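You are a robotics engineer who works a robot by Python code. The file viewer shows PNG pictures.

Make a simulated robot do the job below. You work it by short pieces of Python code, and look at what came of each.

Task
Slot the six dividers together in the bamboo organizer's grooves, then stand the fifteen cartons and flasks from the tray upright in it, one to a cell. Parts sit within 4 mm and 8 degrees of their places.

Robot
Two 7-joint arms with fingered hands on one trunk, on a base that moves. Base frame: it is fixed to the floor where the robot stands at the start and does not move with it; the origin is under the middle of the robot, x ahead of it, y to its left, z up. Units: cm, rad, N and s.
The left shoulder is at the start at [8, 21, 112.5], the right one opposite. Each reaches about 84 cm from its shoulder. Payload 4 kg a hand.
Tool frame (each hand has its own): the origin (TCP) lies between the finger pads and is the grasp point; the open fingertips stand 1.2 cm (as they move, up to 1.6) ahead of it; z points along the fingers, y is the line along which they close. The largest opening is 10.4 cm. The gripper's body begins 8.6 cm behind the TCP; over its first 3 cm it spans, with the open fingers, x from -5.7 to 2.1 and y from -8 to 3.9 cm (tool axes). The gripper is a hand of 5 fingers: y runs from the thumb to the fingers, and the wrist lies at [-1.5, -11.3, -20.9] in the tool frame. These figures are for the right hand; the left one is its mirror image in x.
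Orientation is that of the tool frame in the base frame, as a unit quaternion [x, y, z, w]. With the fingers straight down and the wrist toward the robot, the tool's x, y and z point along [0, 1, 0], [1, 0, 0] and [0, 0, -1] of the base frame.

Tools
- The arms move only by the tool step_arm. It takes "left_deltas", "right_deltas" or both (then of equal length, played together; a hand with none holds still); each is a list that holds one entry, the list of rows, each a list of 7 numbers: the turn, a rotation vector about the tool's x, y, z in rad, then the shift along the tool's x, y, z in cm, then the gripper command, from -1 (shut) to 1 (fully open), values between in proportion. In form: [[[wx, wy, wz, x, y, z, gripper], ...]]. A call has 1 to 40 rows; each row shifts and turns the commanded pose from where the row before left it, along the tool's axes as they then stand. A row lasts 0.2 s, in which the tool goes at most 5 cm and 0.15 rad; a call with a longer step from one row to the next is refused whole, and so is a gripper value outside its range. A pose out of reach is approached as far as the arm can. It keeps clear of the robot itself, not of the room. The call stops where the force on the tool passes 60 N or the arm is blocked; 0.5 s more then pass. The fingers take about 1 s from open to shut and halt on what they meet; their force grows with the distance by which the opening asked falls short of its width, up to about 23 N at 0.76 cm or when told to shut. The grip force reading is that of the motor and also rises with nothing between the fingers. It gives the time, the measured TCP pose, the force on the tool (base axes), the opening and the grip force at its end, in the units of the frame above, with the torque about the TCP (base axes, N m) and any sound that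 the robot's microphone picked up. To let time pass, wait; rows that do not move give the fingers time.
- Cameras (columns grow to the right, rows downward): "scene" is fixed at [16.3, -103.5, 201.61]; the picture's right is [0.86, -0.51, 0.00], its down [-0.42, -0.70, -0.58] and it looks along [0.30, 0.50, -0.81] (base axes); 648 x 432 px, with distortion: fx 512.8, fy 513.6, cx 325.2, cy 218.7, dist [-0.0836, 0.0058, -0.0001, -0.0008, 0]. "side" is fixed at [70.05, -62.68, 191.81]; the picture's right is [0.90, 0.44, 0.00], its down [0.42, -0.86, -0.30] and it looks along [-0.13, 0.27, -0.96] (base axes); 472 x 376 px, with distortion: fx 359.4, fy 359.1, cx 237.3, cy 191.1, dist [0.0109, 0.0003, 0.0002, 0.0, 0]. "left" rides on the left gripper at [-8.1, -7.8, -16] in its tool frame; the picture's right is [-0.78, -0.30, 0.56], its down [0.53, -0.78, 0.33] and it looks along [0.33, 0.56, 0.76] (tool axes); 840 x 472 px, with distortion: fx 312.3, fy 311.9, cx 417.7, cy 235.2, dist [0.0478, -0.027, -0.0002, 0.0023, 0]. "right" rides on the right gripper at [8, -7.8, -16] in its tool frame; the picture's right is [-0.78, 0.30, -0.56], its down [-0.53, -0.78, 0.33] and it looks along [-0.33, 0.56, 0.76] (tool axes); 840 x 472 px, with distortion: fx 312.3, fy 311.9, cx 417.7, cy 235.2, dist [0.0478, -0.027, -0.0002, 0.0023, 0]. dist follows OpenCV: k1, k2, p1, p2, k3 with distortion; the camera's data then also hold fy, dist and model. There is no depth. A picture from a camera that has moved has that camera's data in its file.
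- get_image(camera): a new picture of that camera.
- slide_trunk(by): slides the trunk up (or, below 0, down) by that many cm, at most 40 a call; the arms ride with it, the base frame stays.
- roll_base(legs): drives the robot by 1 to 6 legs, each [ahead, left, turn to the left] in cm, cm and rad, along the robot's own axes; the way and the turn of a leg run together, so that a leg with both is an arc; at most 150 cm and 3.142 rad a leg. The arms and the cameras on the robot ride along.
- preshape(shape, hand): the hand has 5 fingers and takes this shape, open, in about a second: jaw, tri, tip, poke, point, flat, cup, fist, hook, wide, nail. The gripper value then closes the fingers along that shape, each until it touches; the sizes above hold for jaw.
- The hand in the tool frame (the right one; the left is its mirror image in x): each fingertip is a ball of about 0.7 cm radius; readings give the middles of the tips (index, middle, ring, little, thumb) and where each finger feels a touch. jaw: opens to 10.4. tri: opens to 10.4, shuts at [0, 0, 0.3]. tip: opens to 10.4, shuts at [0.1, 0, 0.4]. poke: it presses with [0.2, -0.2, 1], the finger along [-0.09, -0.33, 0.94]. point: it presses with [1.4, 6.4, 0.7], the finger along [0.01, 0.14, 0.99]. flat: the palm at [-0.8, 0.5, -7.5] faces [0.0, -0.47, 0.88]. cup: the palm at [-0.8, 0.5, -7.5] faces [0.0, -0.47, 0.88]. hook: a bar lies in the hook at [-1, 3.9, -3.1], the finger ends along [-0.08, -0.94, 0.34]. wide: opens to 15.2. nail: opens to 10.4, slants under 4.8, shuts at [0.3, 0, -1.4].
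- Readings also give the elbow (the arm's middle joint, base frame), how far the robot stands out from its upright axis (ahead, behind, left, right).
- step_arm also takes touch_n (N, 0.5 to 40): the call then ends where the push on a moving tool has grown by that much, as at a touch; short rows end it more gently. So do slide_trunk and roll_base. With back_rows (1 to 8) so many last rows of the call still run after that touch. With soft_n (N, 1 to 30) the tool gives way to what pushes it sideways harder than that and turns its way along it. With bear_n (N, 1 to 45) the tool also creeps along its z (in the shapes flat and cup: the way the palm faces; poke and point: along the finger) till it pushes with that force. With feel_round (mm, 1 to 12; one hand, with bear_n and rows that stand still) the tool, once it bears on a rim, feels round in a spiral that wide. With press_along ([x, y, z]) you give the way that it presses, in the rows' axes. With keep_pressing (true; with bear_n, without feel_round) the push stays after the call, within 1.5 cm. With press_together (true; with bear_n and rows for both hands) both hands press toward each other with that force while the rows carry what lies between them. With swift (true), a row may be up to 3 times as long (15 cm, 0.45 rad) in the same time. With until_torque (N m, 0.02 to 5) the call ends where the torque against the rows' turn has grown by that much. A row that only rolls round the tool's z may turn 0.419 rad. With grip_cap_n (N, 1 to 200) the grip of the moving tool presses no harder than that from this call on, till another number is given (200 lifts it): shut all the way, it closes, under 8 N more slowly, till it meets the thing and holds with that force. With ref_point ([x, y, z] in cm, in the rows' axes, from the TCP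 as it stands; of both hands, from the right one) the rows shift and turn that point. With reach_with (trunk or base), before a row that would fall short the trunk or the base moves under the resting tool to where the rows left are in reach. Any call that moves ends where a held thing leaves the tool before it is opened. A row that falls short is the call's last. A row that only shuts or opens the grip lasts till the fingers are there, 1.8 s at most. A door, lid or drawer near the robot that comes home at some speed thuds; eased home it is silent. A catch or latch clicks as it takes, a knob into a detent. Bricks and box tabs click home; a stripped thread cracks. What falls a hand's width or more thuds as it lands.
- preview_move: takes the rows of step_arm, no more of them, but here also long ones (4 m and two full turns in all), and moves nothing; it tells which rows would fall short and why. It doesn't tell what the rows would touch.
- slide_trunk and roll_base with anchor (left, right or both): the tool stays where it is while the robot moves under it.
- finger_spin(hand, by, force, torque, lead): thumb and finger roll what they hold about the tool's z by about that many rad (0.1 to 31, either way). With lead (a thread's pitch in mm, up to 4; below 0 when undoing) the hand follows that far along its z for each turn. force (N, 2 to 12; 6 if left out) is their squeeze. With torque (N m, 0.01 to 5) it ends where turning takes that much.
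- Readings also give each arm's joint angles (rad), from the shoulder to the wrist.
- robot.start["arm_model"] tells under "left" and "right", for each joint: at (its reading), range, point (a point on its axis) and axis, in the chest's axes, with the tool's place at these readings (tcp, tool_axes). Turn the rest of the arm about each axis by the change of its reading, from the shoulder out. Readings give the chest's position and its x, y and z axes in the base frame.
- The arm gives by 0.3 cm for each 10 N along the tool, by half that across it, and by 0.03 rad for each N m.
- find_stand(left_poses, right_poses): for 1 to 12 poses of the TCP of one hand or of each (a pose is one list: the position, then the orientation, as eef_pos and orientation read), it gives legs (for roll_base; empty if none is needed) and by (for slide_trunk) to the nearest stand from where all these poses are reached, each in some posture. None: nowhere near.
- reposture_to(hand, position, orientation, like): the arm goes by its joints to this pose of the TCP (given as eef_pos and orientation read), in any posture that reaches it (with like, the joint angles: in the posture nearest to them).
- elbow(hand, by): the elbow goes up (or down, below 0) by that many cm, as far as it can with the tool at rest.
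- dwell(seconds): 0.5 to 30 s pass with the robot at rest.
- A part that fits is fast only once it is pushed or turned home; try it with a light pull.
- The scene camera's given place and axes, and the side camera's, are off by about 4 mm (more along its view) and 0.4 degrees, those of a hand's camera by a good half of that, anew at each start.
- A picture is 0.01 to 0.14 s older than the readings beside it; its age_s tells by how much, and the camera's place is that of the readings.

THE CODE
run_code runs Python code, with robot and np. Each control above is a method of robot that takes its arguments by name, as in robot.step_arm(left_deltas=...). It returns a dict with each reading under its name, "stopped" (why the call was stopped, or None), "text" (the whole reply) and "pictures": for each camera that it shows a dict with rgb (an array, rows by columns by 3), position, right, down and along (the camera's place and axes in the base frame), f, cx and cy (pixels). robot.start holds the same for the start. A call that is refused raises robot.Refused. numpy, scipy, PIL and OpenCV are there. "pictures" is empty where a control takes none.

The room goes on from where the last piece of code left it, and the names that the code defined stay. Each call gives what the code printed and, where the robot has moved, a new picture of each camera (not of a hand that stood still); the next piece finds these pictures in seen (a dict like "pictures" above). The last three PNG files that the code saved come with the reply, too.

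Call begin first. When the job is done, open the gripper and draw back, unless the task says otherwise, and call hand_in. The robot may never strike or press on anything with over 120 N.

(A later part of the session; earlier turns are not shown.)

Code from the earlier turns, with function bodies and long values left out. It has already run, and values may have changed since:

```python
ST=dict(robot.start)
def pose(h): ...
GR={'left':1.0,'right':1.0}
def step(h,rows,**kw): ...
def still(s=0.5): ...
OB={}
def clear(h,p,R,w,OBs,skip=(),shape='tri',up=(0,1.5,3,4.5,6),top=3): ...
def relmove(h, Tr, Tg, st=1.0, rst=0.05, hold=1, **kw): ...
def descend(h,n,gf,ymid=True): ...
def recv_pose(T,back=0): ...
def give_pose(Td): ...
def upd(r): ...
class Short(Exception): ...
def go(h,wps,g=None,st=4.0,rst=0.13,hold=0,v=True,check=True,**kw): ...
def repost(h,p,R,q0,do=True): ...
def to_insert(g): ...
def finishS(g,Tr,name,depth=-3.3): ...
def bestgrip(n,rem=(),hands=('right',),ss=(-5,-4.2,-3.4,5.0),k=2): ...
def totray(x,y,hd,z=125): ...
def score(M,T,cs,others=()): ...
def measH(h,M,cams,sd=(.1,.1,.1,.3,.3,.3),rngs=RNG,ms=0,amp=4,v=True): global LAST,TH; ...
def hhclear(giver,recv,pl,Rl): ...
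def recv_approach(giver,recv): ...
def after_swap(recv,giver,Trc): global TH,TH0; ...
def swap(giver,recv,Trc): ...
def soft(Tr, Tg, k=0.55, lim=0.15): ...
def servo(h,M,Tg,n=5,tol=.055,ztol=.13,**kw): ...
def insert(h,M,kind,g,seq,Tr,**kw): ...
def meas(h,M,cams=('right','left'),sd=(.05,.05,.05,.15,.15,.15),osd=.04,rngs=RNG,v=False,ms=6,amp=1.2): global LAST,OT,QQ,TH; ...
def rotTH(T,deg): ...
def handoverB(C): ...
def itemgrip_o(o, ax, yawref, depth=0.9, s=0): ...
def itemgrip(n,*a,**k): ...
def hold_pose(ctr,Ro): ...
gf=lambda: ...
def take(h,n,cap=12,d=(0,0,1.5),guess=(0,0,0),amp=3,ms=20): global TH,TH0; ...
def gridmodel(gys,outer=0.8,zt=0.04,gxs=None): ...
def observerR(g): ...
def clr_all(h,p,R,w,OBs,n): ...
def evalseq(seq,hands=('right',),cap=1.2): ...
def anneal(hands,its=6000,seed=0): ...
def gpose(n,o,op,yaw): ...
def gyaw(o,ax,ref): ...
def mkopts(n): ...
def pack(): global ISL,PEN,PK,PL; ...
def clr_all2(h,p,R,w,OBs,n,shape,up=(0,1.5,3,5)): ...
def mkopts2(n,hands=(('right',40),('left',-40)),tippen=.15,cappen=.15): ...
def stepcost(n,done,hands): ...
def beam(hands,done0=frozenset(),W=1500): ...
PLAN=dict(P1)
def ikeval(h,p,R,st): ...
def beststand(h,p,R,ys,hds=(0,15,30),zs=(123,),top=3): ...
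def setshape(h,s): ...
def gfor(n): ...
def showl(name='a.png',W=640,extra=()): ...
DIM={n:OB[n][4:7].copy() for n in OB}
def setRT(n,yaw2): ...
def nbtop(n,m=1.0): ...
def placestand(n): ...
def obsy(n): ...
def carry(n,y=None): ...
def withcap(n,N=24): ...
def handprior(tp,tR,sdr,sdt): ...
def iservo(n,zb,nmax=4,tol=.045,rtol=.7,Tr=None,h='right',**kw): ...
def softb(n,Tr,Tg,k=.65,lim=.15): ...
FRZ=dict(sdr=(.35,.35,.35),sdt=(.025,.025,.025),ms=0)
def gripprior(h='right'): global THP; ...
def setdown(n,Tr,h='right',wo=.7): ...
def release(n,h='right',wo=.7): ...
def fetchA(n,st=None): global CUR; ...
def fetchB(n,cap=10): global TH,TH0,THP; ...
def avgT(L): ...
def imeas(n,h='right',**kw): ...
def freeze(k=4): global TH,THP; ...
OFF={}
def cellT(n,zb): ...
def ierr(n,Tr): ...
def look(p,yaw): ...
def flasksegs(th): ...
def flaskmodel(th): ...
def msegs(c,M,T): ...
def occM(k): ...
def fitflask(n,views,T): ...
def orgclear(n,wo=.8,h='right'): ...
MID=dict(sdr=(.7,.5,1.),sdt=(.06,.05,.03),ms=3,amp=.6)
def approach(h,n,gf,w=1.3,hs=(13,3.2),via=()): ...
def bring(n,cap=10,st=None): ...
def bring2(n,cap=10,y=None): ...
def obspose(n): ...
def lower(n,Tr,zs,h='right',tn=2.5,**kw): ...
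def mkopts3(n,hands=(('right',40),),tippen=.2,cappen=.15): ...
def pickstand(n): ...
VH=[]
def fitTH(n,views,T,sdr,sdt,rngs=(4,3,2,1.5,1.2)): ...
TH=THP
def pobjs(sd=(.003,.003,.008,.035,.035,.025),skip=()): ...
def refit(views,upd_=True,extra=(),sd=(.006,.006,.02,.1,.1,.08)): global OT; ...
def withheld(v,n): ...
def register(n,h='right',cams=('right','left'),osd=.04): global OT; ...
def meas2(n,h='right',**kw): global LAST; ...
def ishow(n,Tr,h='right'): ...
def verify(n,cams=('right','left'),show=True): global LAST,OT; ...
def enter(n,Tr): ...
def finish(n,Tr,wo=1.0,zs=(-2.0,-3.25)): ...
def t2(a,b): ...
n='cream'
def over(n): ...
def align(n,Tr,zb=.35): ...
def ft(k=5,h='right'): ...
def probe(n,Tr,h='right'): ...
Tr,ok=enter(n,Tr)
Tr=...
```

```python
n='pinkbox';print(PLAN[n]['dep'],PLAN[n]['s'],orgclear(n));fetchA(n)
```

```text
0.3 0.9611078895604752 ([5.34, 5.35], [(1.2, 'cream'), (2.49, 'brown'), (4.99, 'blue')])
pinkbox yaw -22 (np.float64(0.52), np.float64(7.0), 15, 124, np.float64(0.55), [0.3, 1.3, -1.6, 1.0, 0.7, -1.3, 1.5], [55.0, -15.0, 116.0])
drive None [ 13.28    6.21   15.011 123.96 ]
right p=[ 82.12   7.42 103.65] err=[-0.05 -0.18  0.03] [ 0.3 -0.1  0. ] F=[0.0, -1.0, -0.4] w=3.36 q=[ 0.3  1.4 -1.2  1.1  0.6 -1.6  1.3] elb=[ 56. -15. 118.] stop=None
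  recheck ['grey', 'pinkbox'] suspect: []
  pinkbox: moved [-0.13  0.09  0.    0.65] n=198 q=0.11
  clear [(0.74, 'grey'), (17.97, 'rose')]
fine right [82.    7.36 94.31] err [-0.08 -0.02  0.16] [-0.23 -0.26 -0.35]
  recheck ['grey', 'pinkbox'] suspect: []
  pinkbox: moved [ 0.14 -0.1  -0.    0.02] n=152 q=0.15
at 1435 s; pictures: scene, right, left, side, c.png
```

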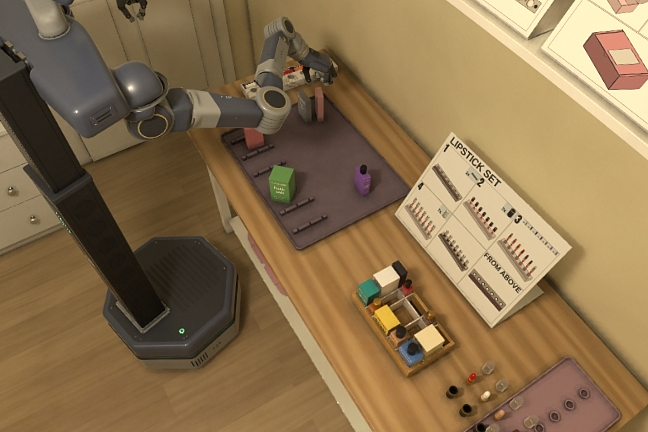

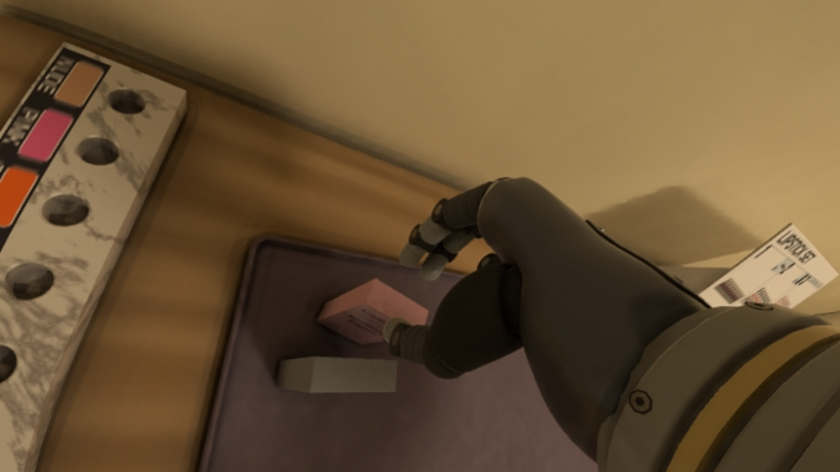

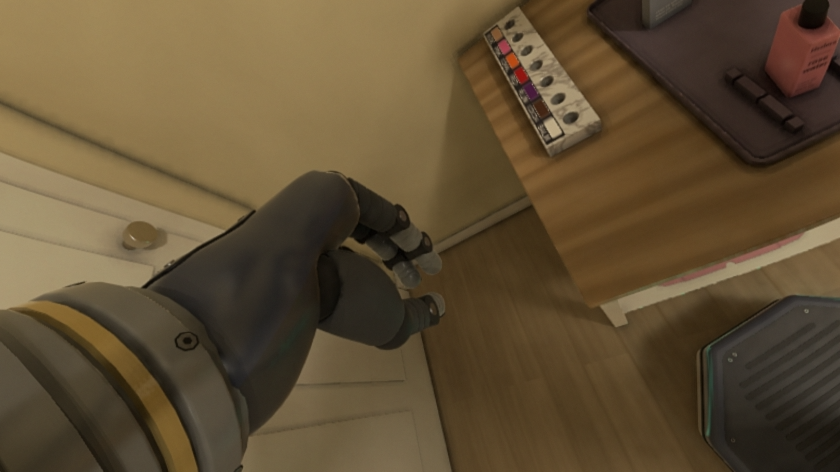

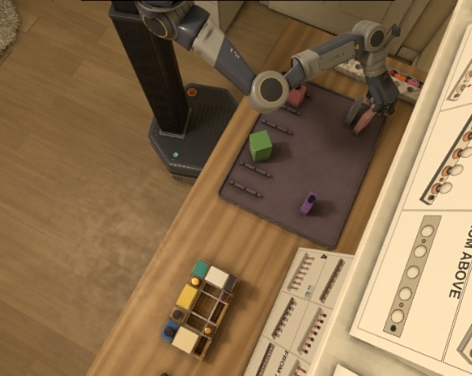

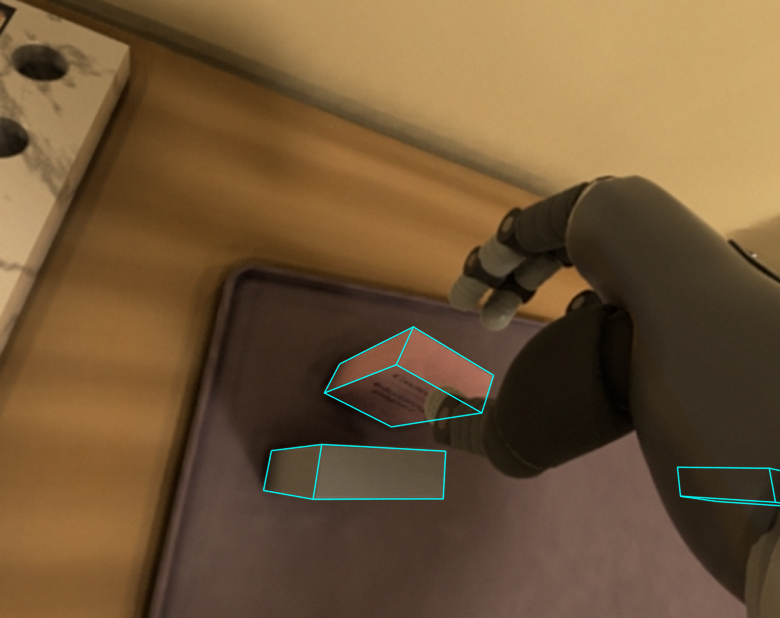

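```python
print(clear('right',*gfor(n)(),3.3,OB,(n,)))
OFF[n]=np.array([-.01,0])
Tr=bring2(n,cap=10)
```

```text
[(0.86, 'grey'), (18.1, 'rose')]
fine right [81.91  7.21 90.72] err [ 0.16  0.02 -0.05] [-0.21 -0.1  -0.23]
  tips [ 0.93  2.21  0.43 -0.92  2.3   0.41  0.   -2.27  0.37] stop None
  pinkbox: moved [-0.12  0.04 -0.   -0.31] n=137 q=0.14
  grip 1.66 10.1
  prior [-0.9  -0.18  4.98] rz 0.0 was 0.2 touch [[0.9, 0.76, 0.4], [-0.97, 0.76, 0.39], None, None, [0.04, -1.14, 0.15]]
in hand [-0.8  -0.11  5.02] [-0.7  1.4  1.2] {0: (130, 0.12)} score 81 [0.18 0.13 0.26 0.05 0.05 0.04]
F [0.3, -0.07, -0.25] T [0.0, -0.04, 0.03]
  recheck ['grey'] suspect: []
place stand [(np.float64(0.55), -56, np.float64(0.55)), (np.float64(0.54), -60, np.float64(0.54)), (np.float64(0.53), -52, np.float64(0.56))]
drive None [ 13.3   -56.14    0.516 123.92 ]
 pinkbox: e [-0.09  0.04] z 7.34 rot [ 0.2 -0.1  0. ] F [-0.32, 0.12, -0.44] q 0.29 [(142, 0.25), (165, 0.3)] sh [ 0.   -0.    0.01] inhand [-0.76 -0.11  5.01] [-0.7  1.7  1.1]
  org [ 60.57 -68.57  84.31] -0.51
 pinkbox: e [0.01 0.09] z 5.01 rot [ 0.2  0.  -0.1] F [-0.16, 0.14, -0.6] q 0.28 [(141, 0.3), (166, 0.31)] sh [-0.   -0.    0.02] inhand [-0.77 -0.11  5.01] [-0.7  1.7  1.2]
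 pinkbox: e [0.03 0.08] z 2.18 rot [0.1 0.1 0.2] F [0.29, 0.0, -0.45] q 0.33 [(74, 0.6), (130, 0.57)] sh [-0.02 -0.01  0.01] inhand [-0.76 -0.11  5.01] [-0.7  1.7  1.1]
 pinkbox: e [-0.03 -0.04] z 0.31 rot [ 0.1 -0.   0.2] F [0.22, 0.0, -0.38] q 0.38 [(84, 0.57), (118, 0.48)] sh [-0.01 -0.01  0.01] inhand [-0.77 -0.11  5.01] [-0.7  1.6  1.1]
at 1466 s; pictures: scene, right, left, side, b.png, a.png
```

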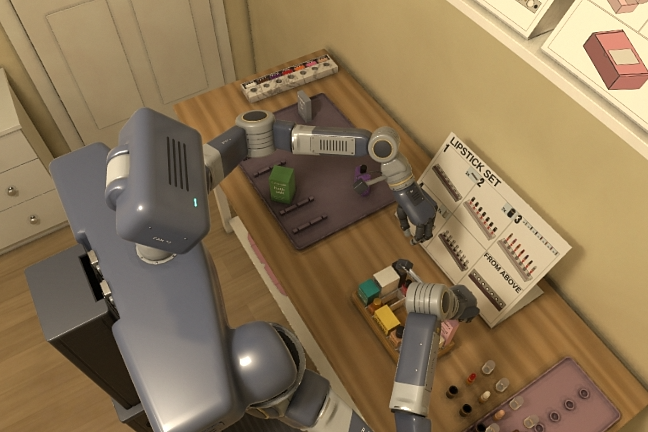

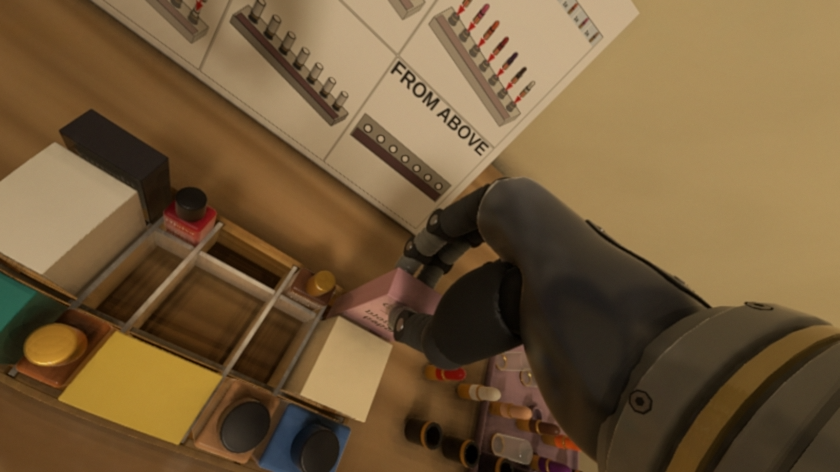

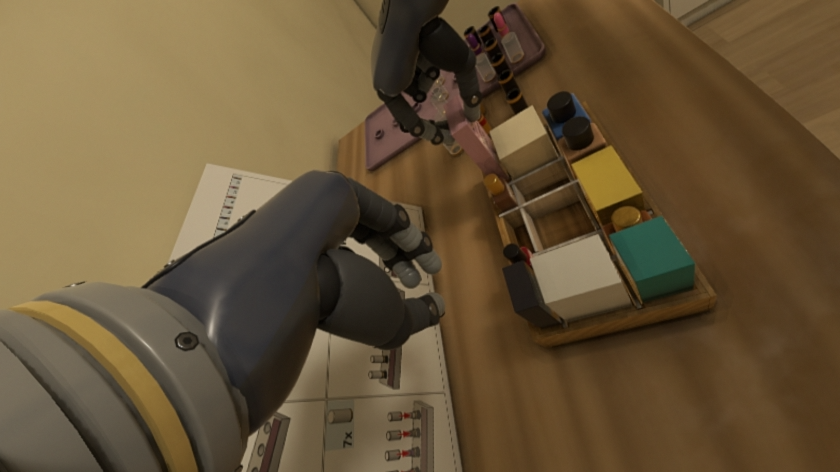

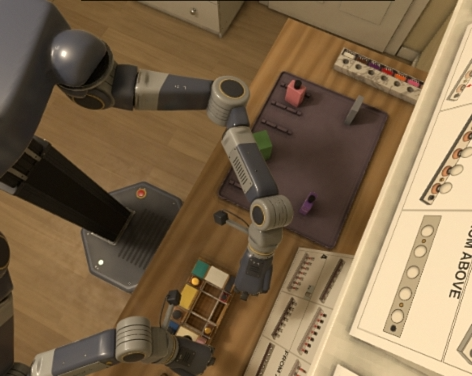

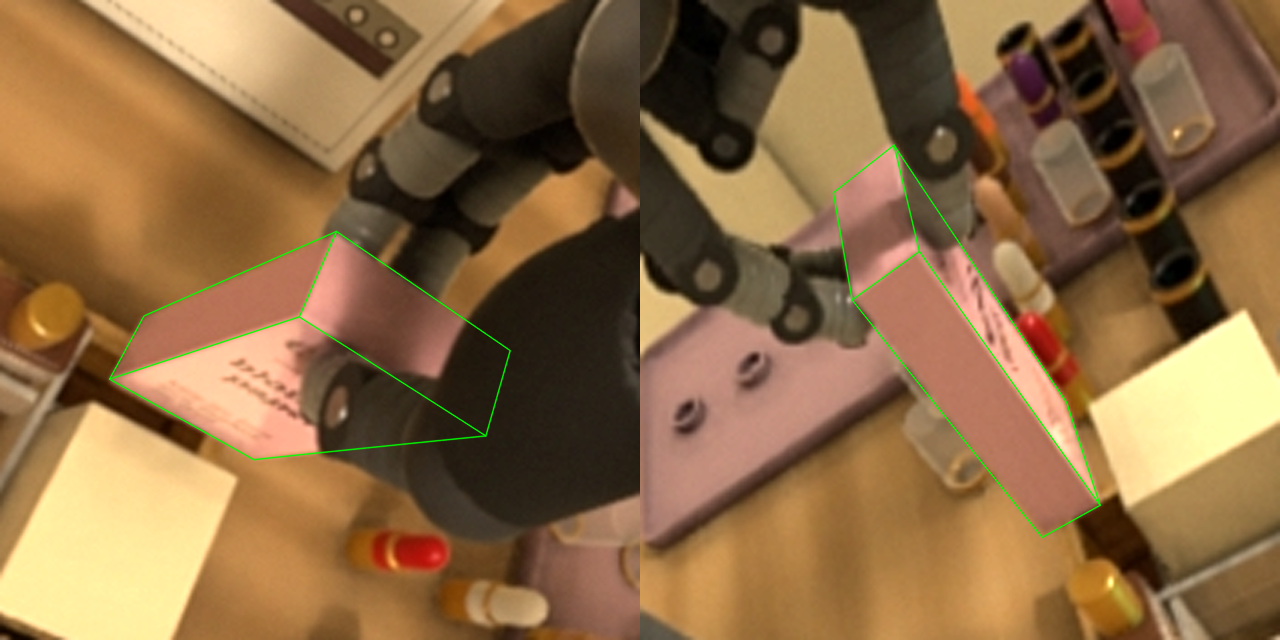

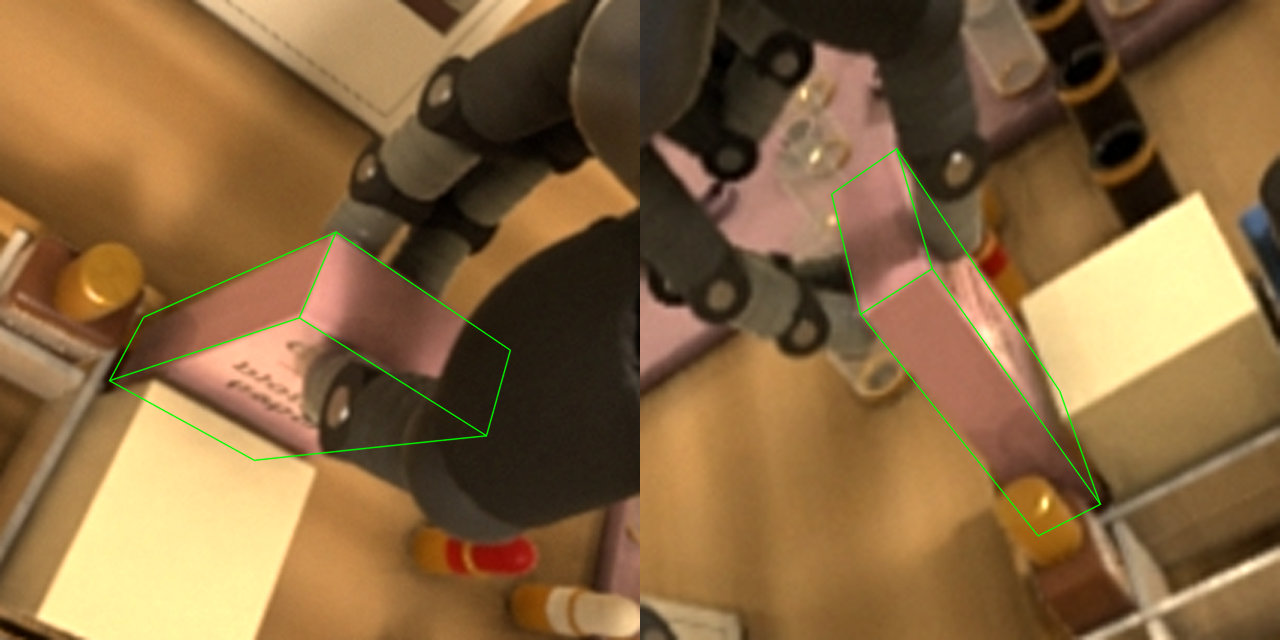

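```python
THs=TH;Tr=imeas(n,K=1,**MID);showl('b.png')
if np.abs(ierr(n,Tr)[0]).max()>.06: Tr=iservo(n,.3,Tr=Tr,nmax=3,tol=.045,K=1,**MID)
VH[:]=VH[-1:]
Tr,ok=enter(n,Tr)
```

```text
pinkbox: e [-0.19 -0.23] z 0.30 rot [-0.9  1.1 -0.1] F [0.02, 0.32, -0.28] q 0.38 [(96, 0.28), (116, 0.45)] sh [ 0.   -0.    0.01] inhand [-0.87 -0.18  5.01] [0.5 0.6 1.3]
 pinkbox: e [-0.02 -0.02] z 0.36 rot [-0.3 -0.1 -1. ] F [0.0, 0.26, -0.35] q 0.37 [(109, 0.35), (121, 0.41)] sh [ 0.01 -0.01  0.01] inhand [-0.85 -0.15  5.03] [0.1 0.5 2.2]
 pinkbox: e [ 0.02 -0.05] z 0.29 rot [-0.3  0.1  0.5] F [0.24, -0.47, -0.38] q 0.37 [(98, 0.29), (120, 0.51)] sh [0.   0.   0.02] inhand [-0.88 -0.15  5.02] [0.2 0.5 1.7]
 pinkbox: e [0.06 0.03] z 0.26 rot [ 0.2 -0.3  0.2] F [0.23, -0.25, -0.29] q 0.33 [(105, 0.27), (116, 0.4)] sh [ 0.   -0.    0.01] inhand [-0.88 -0.16  5.01] [0.1 0.6 2. ]
 pinkbox: e [ 0.02 -0.02] z -0.58 rot [-0.1 -0.2 -0.3] F [0.1, -0.11, -0.3] q 0.28 [(84, 0.22), (97, 0.35)] sh [-0.   -0.01 -0.01] inhand [-0.9  -0.15  5.01] [0.1 0.3 2.1]
at 1472 s; pictures: scene, right, side, b.png, a.png
```

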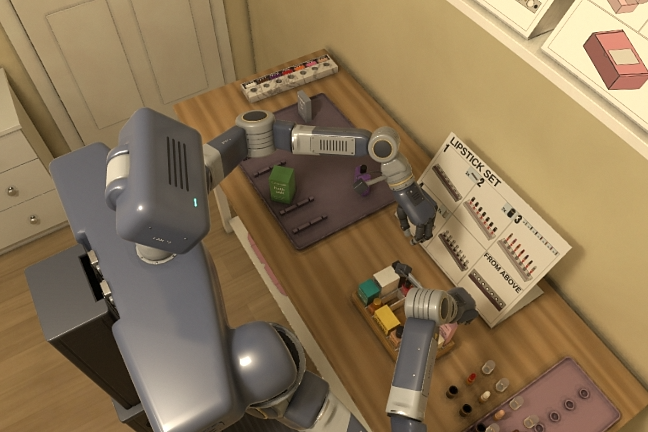

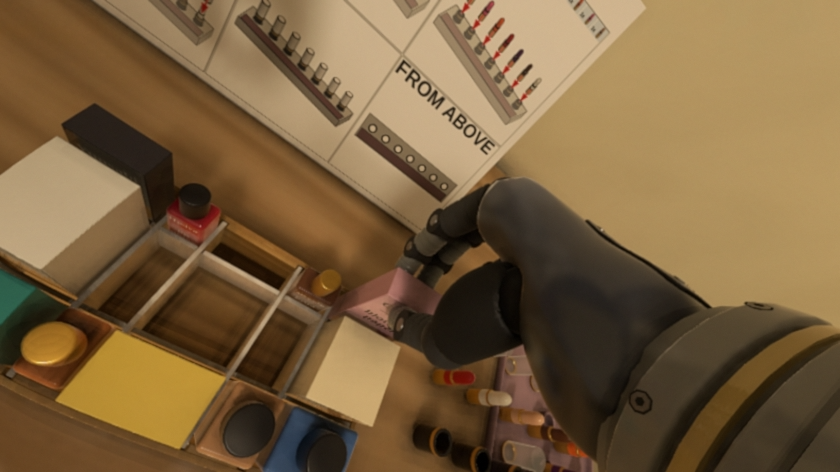

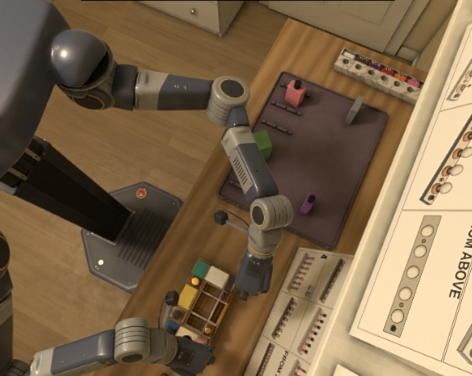

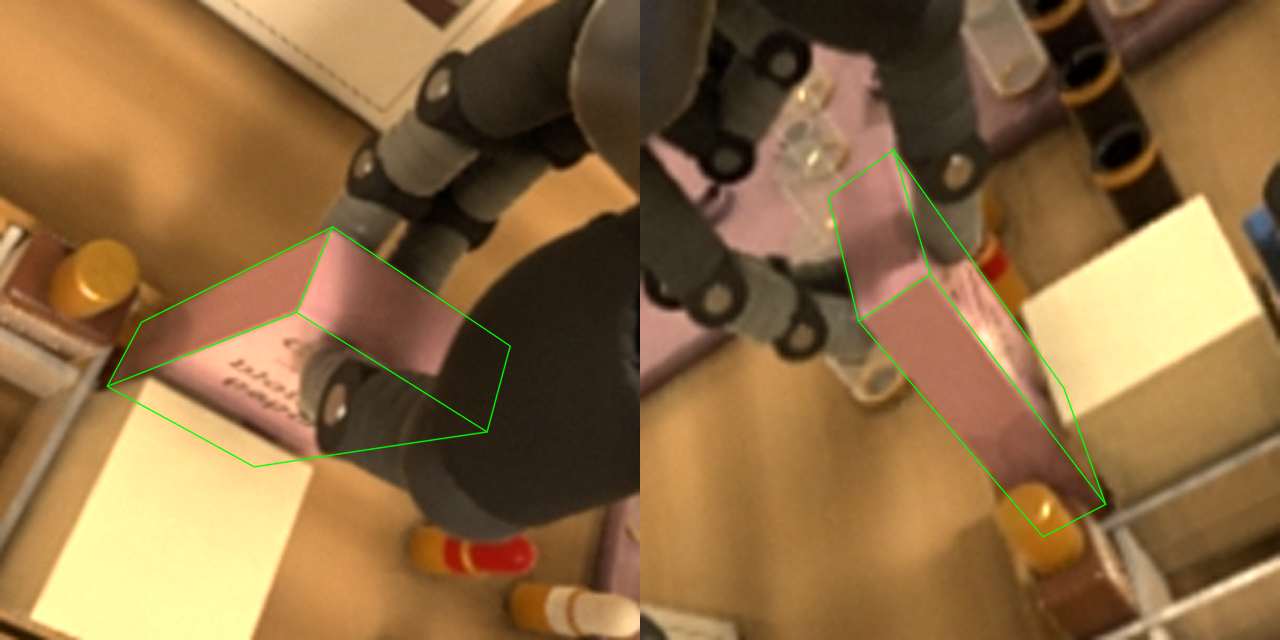

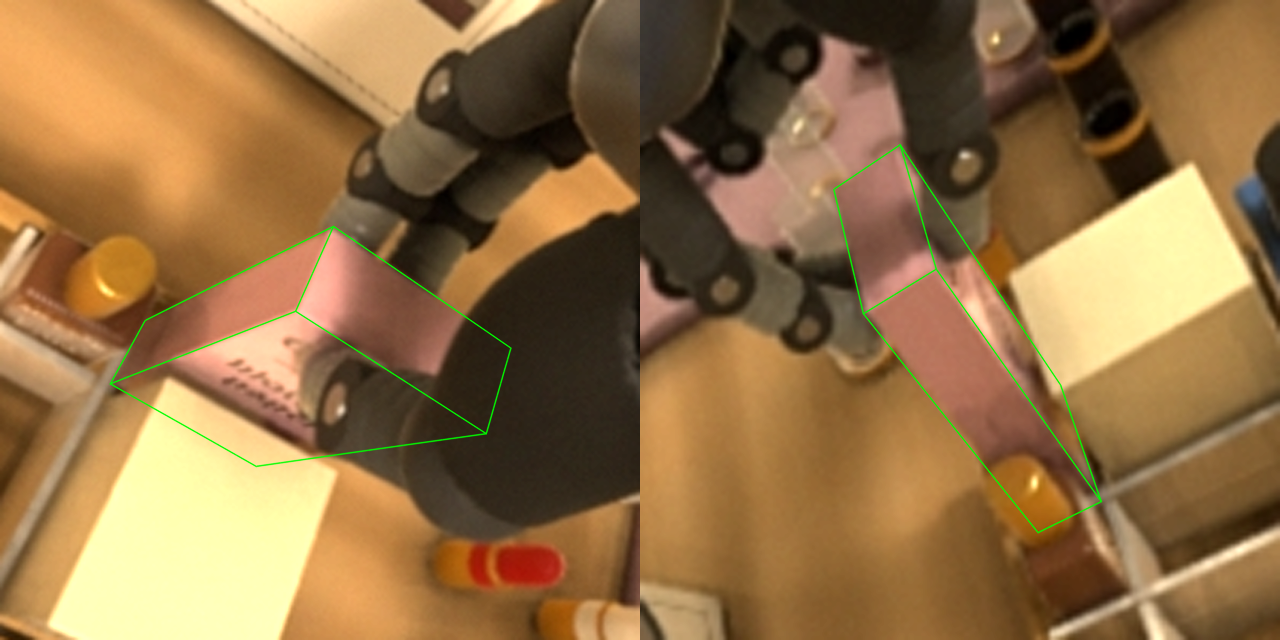

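```python
freeze(1);Tr=finish(n,Tr)
```

```text
pinkbox: e [-0.   -0.02] z -1.92 rot [-0.1 -0.2 -0. ] F [-0.01, -0.09, -0.36] q 0.28 [(83, 0.25), (92, 0.42)] sh [-0.   -0.    0.01] inhand [-0.91 -0.15  5.01] [-0.   0.2  2.2]
 pinkbox: e [ 0.01 -0.07] z -3.35 rot [-0.2 -0.2  0.1] F [0.07, -0.07, -0.74] q 0.3 [(71, 0.28), (79, 0.46)] sh [-0.01 -0.02  0.03] inhand [-0.91 -0.15  5.01] [-0.   0.2  2.2]
  down: stopped in row 5 (right hand): the force on the tool changed by as much as was asked; the commanded pose now lies on the row's line, as far along as the tool got [-0.06, -0.07, -0.01]
 pinkbox: e [0.02 0.03] z -3.61 rot [-0.2 -0.2 -0.1] F [-0.06, -0.07, -0.01] q 0.3 [(64, 0.39), (68, 0.49)] sh [-0.   -0.01 -0.  ] inhand [-0.91 -0.14  5.01] [-0.1  0.2  2.2]
  opened 1.63 -> 3.14 None [-0.05, 0.09, 0.02]
PLACED pinkbox: e [ 0.05 -0.  ] z -3.53 rot [-0.6 -0.8  1. ] org [ 60.62 -68.61  84.26] -0.44 {0: (298, 0.31), 1: (280, 0.24), 100: (86, 0.21), 101: (105, 0.24)}
at 1482 s; pictures: scene, right, side, a.png
```

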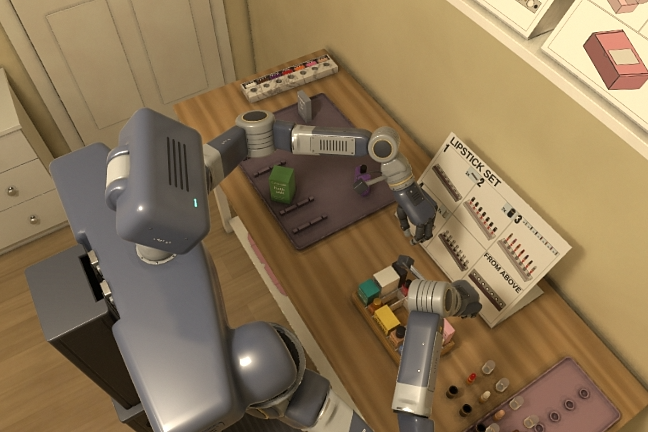

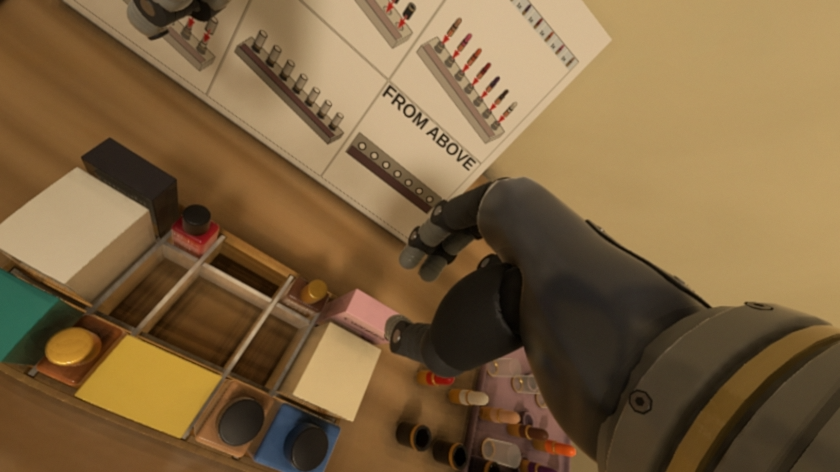

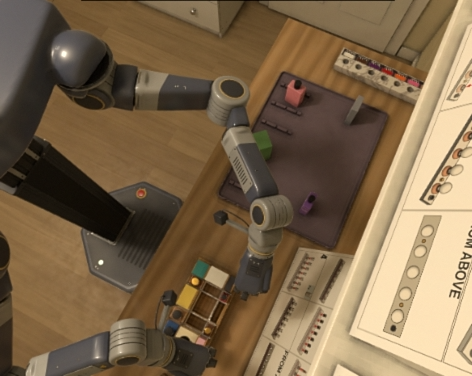

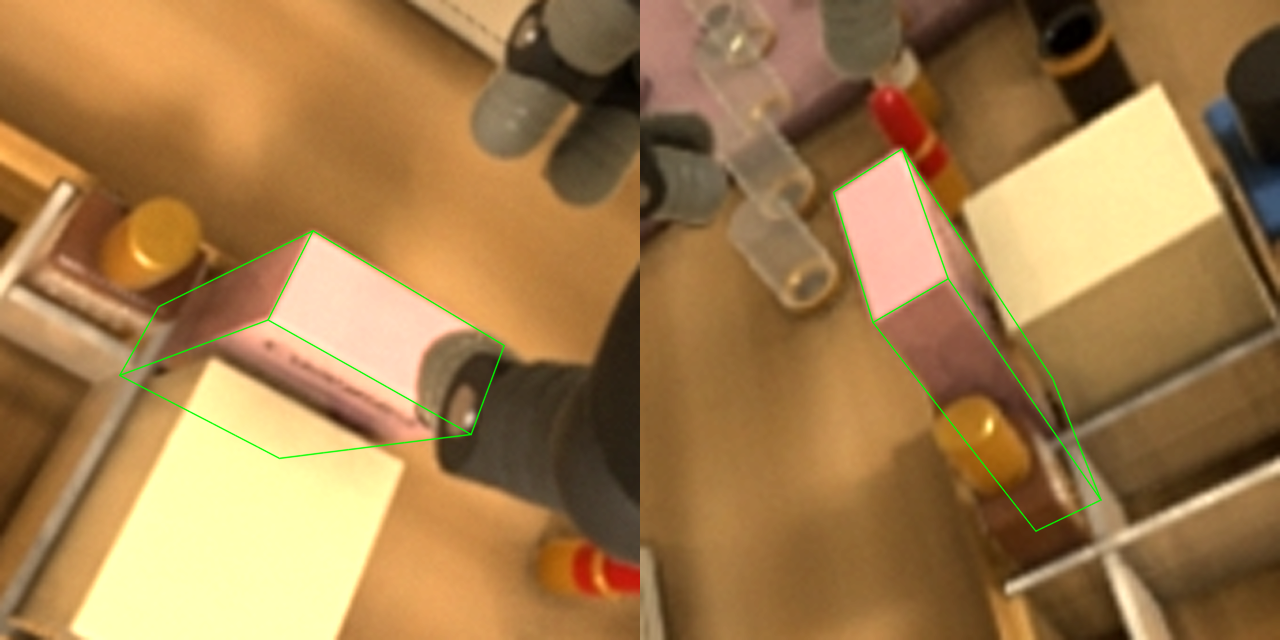

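```python
n='grey';print(orgclear(n));OFF[n]=np.array([-.01,0]);fetchA(n);Tr=bring2(n)
```

```text
([3.59, 3.6], [(2.49, 'red'), (2.65, 'brown'), (2.72, 'pinkbox')])
grey yaw -2 (0.55, np.float64(9.0), 0, 124, np.float64(0.62), [0.1, 1.2, -1.5, 1.0, 0.7, -1.1, 1.1], [48.0, -17.0, 113.0])
drive None [ 12.86   8.55   0.63 124.05]
right p=[ 77.31   8.37 101.9 ] err=[ 0.    0.23 -0.02] [-0.2 -0.   0. ] F=[-0.8, -0.2, -0.1] w=3.41 q=[ 0.1  1.4 -1.3  1.1  0.7 -1.4  1. ] elb=[ 50. -18. 117.] stop=None
  recheck ['grey'] suspect: []
  grey: moved [ 0.04  0.01 -0.    0.52] n=190 q=0.13
  clear [(12.9, 'rose')]
fine right [77.25  8.61 92.68] err [0.11 0.   0.  ] [ 0.02 -0.04  0.11]
  recheck ['grey'] suspect: []
  grey: moved [-0.07  0.05 -0.   -0.14] n=116 q=0.1
fine right [77.31  8.71 88.91] err [-0.02 -0.06 -0.03] [-0.39 -0.01  0.24]
  tips [ 0.87  2.36  0.47 -0.91  2.43  0.39  0.03 -2.53  0.29] stop None
  grey: moved [-0.   -0.03  0.    0.08] n=115 q=0.15
  grip 1.37 9.7
  prior [-0.08 -0.14  3.77] rz 1.3 was -0.2 touch [[0.89, 0.85, 0.43], [-0.81, 0.81, 0.38], None, None, [0.01, -1.11, 0.27]]
in hand [-0.06 -0.15  3.91] [0.4 0.9 1.8] {0: (118, 0.12)} score 76 [0.14 0.16 0.25 0.05 0.05 0.04]
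F [0.17, -0.22, -0.62] T [-0.01, -0.02, -0.05]
  recheck [] suspect: []
place stand [(np.float64(0.55), -48, np.float64(0.55)), (np.float64(0.54), -44, np.float64(0.56)), (np.float64(0.54), -52, np.float64(0.54))]
drive None [ 12.29  -48.49    0.802 123.95 ]
 grey: e [ 0.22 -0.28] z 5.87 rot [-2.  -2.3 -1.2] F [0.18, -0.15, -0.23] q 0.24 [(137, 0.21), (163, 0.29)] sh [-0.   -0.    0.01] inhand [-0.12 -0.14  3.79] [-1.7 -0.9  3.2]
  org [ 60.63 -68.53  84.26] -0.51
 grey: e [-0.01  0.04] z 3.40 rot [-0.1 -0.1 -0.1] F [-0.09, 0.34, -0.32] q 0.26 [(141, 0.19), (154, 0.26)] sh [ 0.05 -0.01 -0.03] inhand [-0.12 -0.12  3.84] [-1.6 -0.9  3.2]
 grey: e [-0.16  0.04] z 1.43 rot [ 0.2  0.7 -0. ] F [-0.11, 0.54, -0.2] q 0.32 [(105, 0.65), (125, 0.42)] sh [ 0.03 -0.03  0.02] inhand [-0.13 -0.12  3.84] [-1.6 -0.9  3.2]
 grey: e [ 0.04 -0.08] z 0.39 rot [-0.   0.3 -0. ] F [-0.03, -0.28, -0.89] q 0.41 [(100, 0.55), (116, 0.5)] sh [ 0.01 -0.02  0.04] inhand [-0.14 -0.12  3.82] [-1.6 -0.9  3.2]
 grey: e [0.04 0.03] z 0.34 rot [ 0.1 -0.  -0.1] F [0.16, 0.03, -0.7] q 0.41 [(107, 0.7), (119, 0.51)] sh [ 0.02 -0.02  0.02] inhand [-0.14 -0.12  3.83] [-1.5 -0.8  3.1]
at 1529 s; pictures: scene, right, left, side, c.png, b.png, a.png
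```

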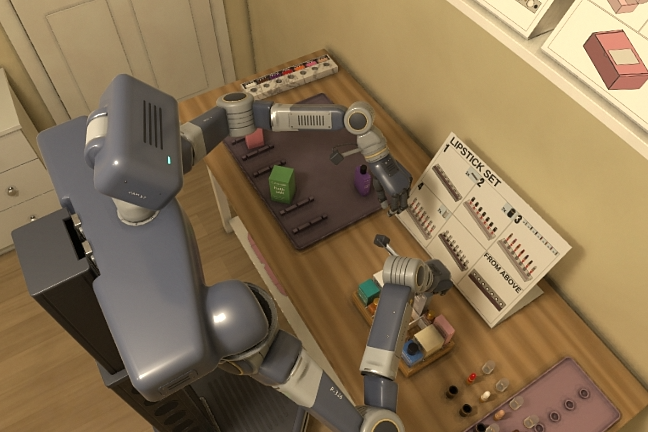

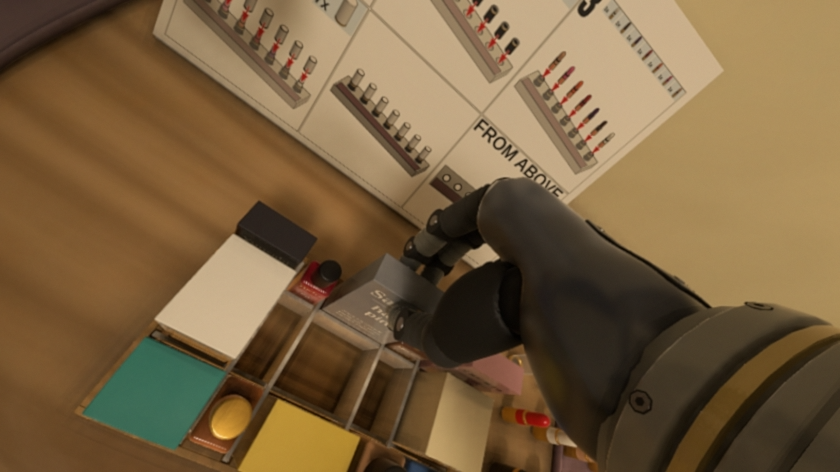

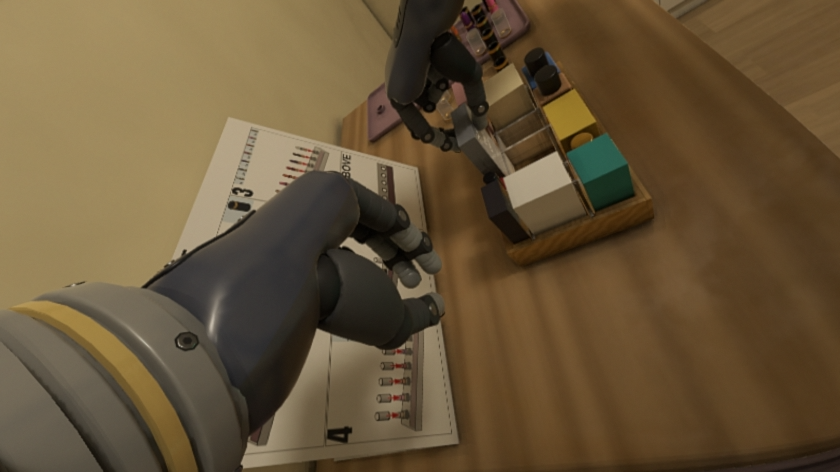

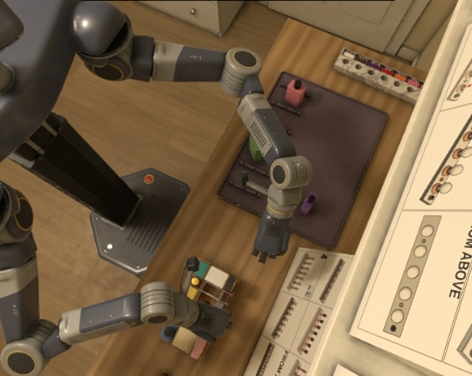

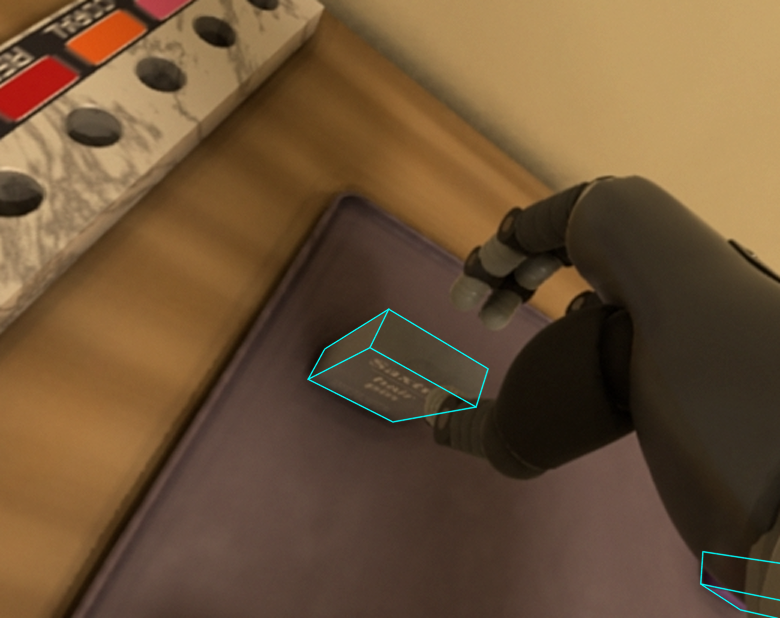

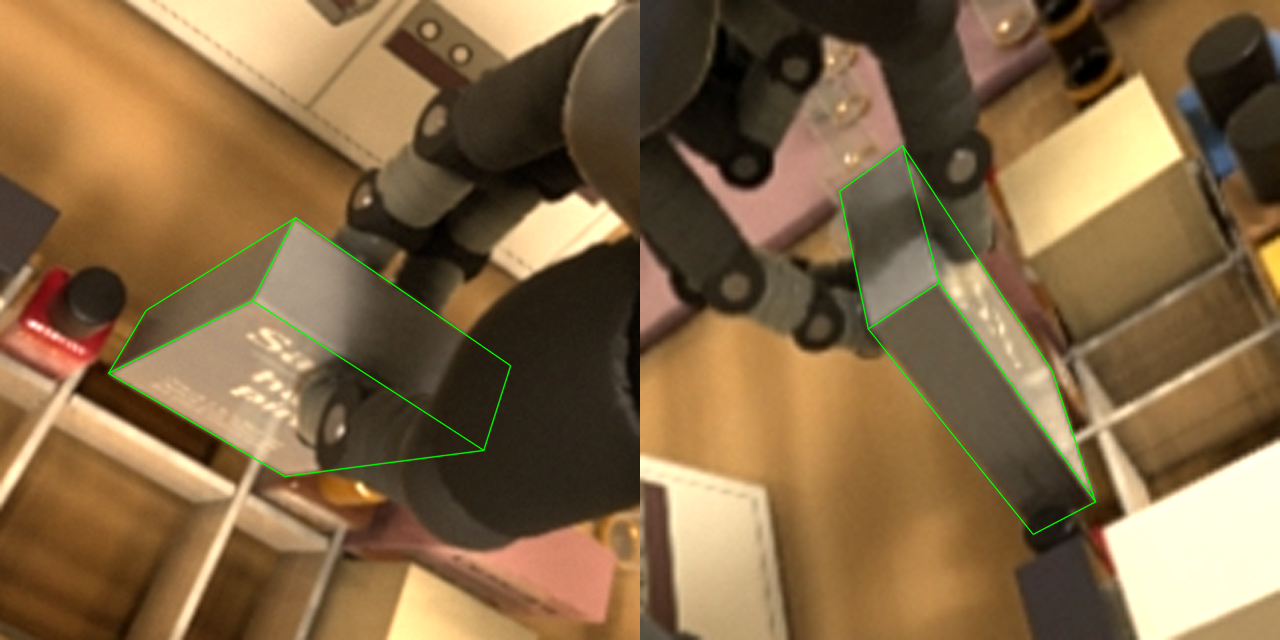

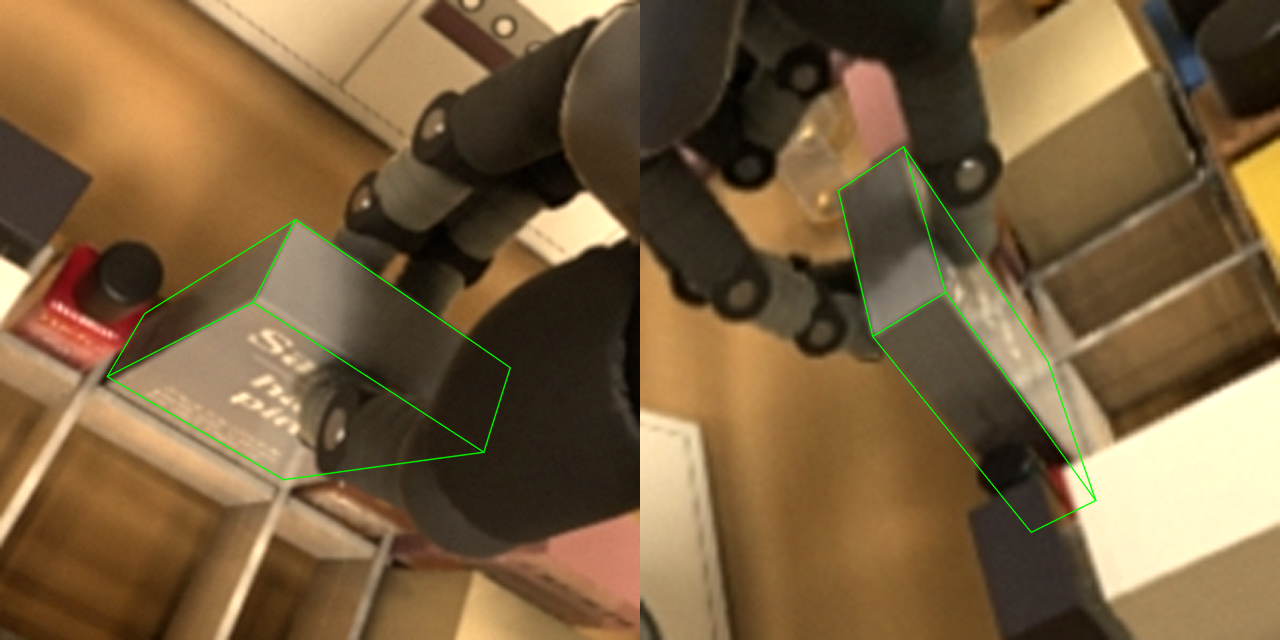

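```python
def lastcheck(n):
    Tr=imeas(n,K=1,**MID);showl('b.png');VH[:]=VH[-1:]
    if np.abs(ierr(n,Tr)[0]).max()>.05 or np.abs(ierr(n,Tr)[1]).max()>.7: freeze(1);Tr=iservo(n,.3,Tr=Tr,nmax=3,tol=.045,K=1,**MID)
    VH[:]=VH[-1:];return Tr
Tr=lastcheck(n);Tr,ok=enter(n,Tr)
```

```text
grey: e [-0.15 -0.04] z 0.33 rot [-0.2  1.3 -0.4] F [0.01, 0.09, -0.18] q 0.21 [(135, 0.17), (125, 0.3)] sh [0.   0.   0.01] inhand [-0.2  -0.18  3.83] [-0.1 -1.1  3.6]
 grey: e [-0.09  0.34] z 0.59 rot [ 0.9 -0.2  1.7] F [-0.08, 0.54, -0.47] q 0.29 [(126, 0.19), (128, 0.62)] sh [0.04 0.   0.04] inhand [-0.16 -0.18  3.86] [-0.1 -0.4  2.3]
 grey: e [ 0.04 -0.29] z 0.08 rot [-0.4 -0.5 -0.2] F [0.11, 0.01, -0.28] q 0.19 [(109, 0.16), (104, 0.24)] sh [-0.01  0.   -0.01] inhand [-0.19 -0.16  3.83] [-0.7 -0.7  2.3]
 grey: e [ 0.04 -0.  ] z 0.21 rot [-0.2 -0.1 -0.1] F [-0.18, -0.21, 0.09] q 0.26 [(125, 0.21), (118, 0.3)] sh [-0.01 -0.   -0.  ] inhand [-0.17 -0.19  3.84] [-0.3 -0.4  2.3]
 grey: e [-0.02 -0.01] z -0.60 rot [-0.1  0.5 -0.4] F [0.07, 0.21, -0.49] q 0.3 [(87, 0.51), (97, 0.28)] sh [-0.01  0.01  0.  ] inhand [-0.17 -0.19  3.84] [-0.3 -0.5  2.4]
at 1534 s; pictures: scene, right, side, b.png, a.png
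```

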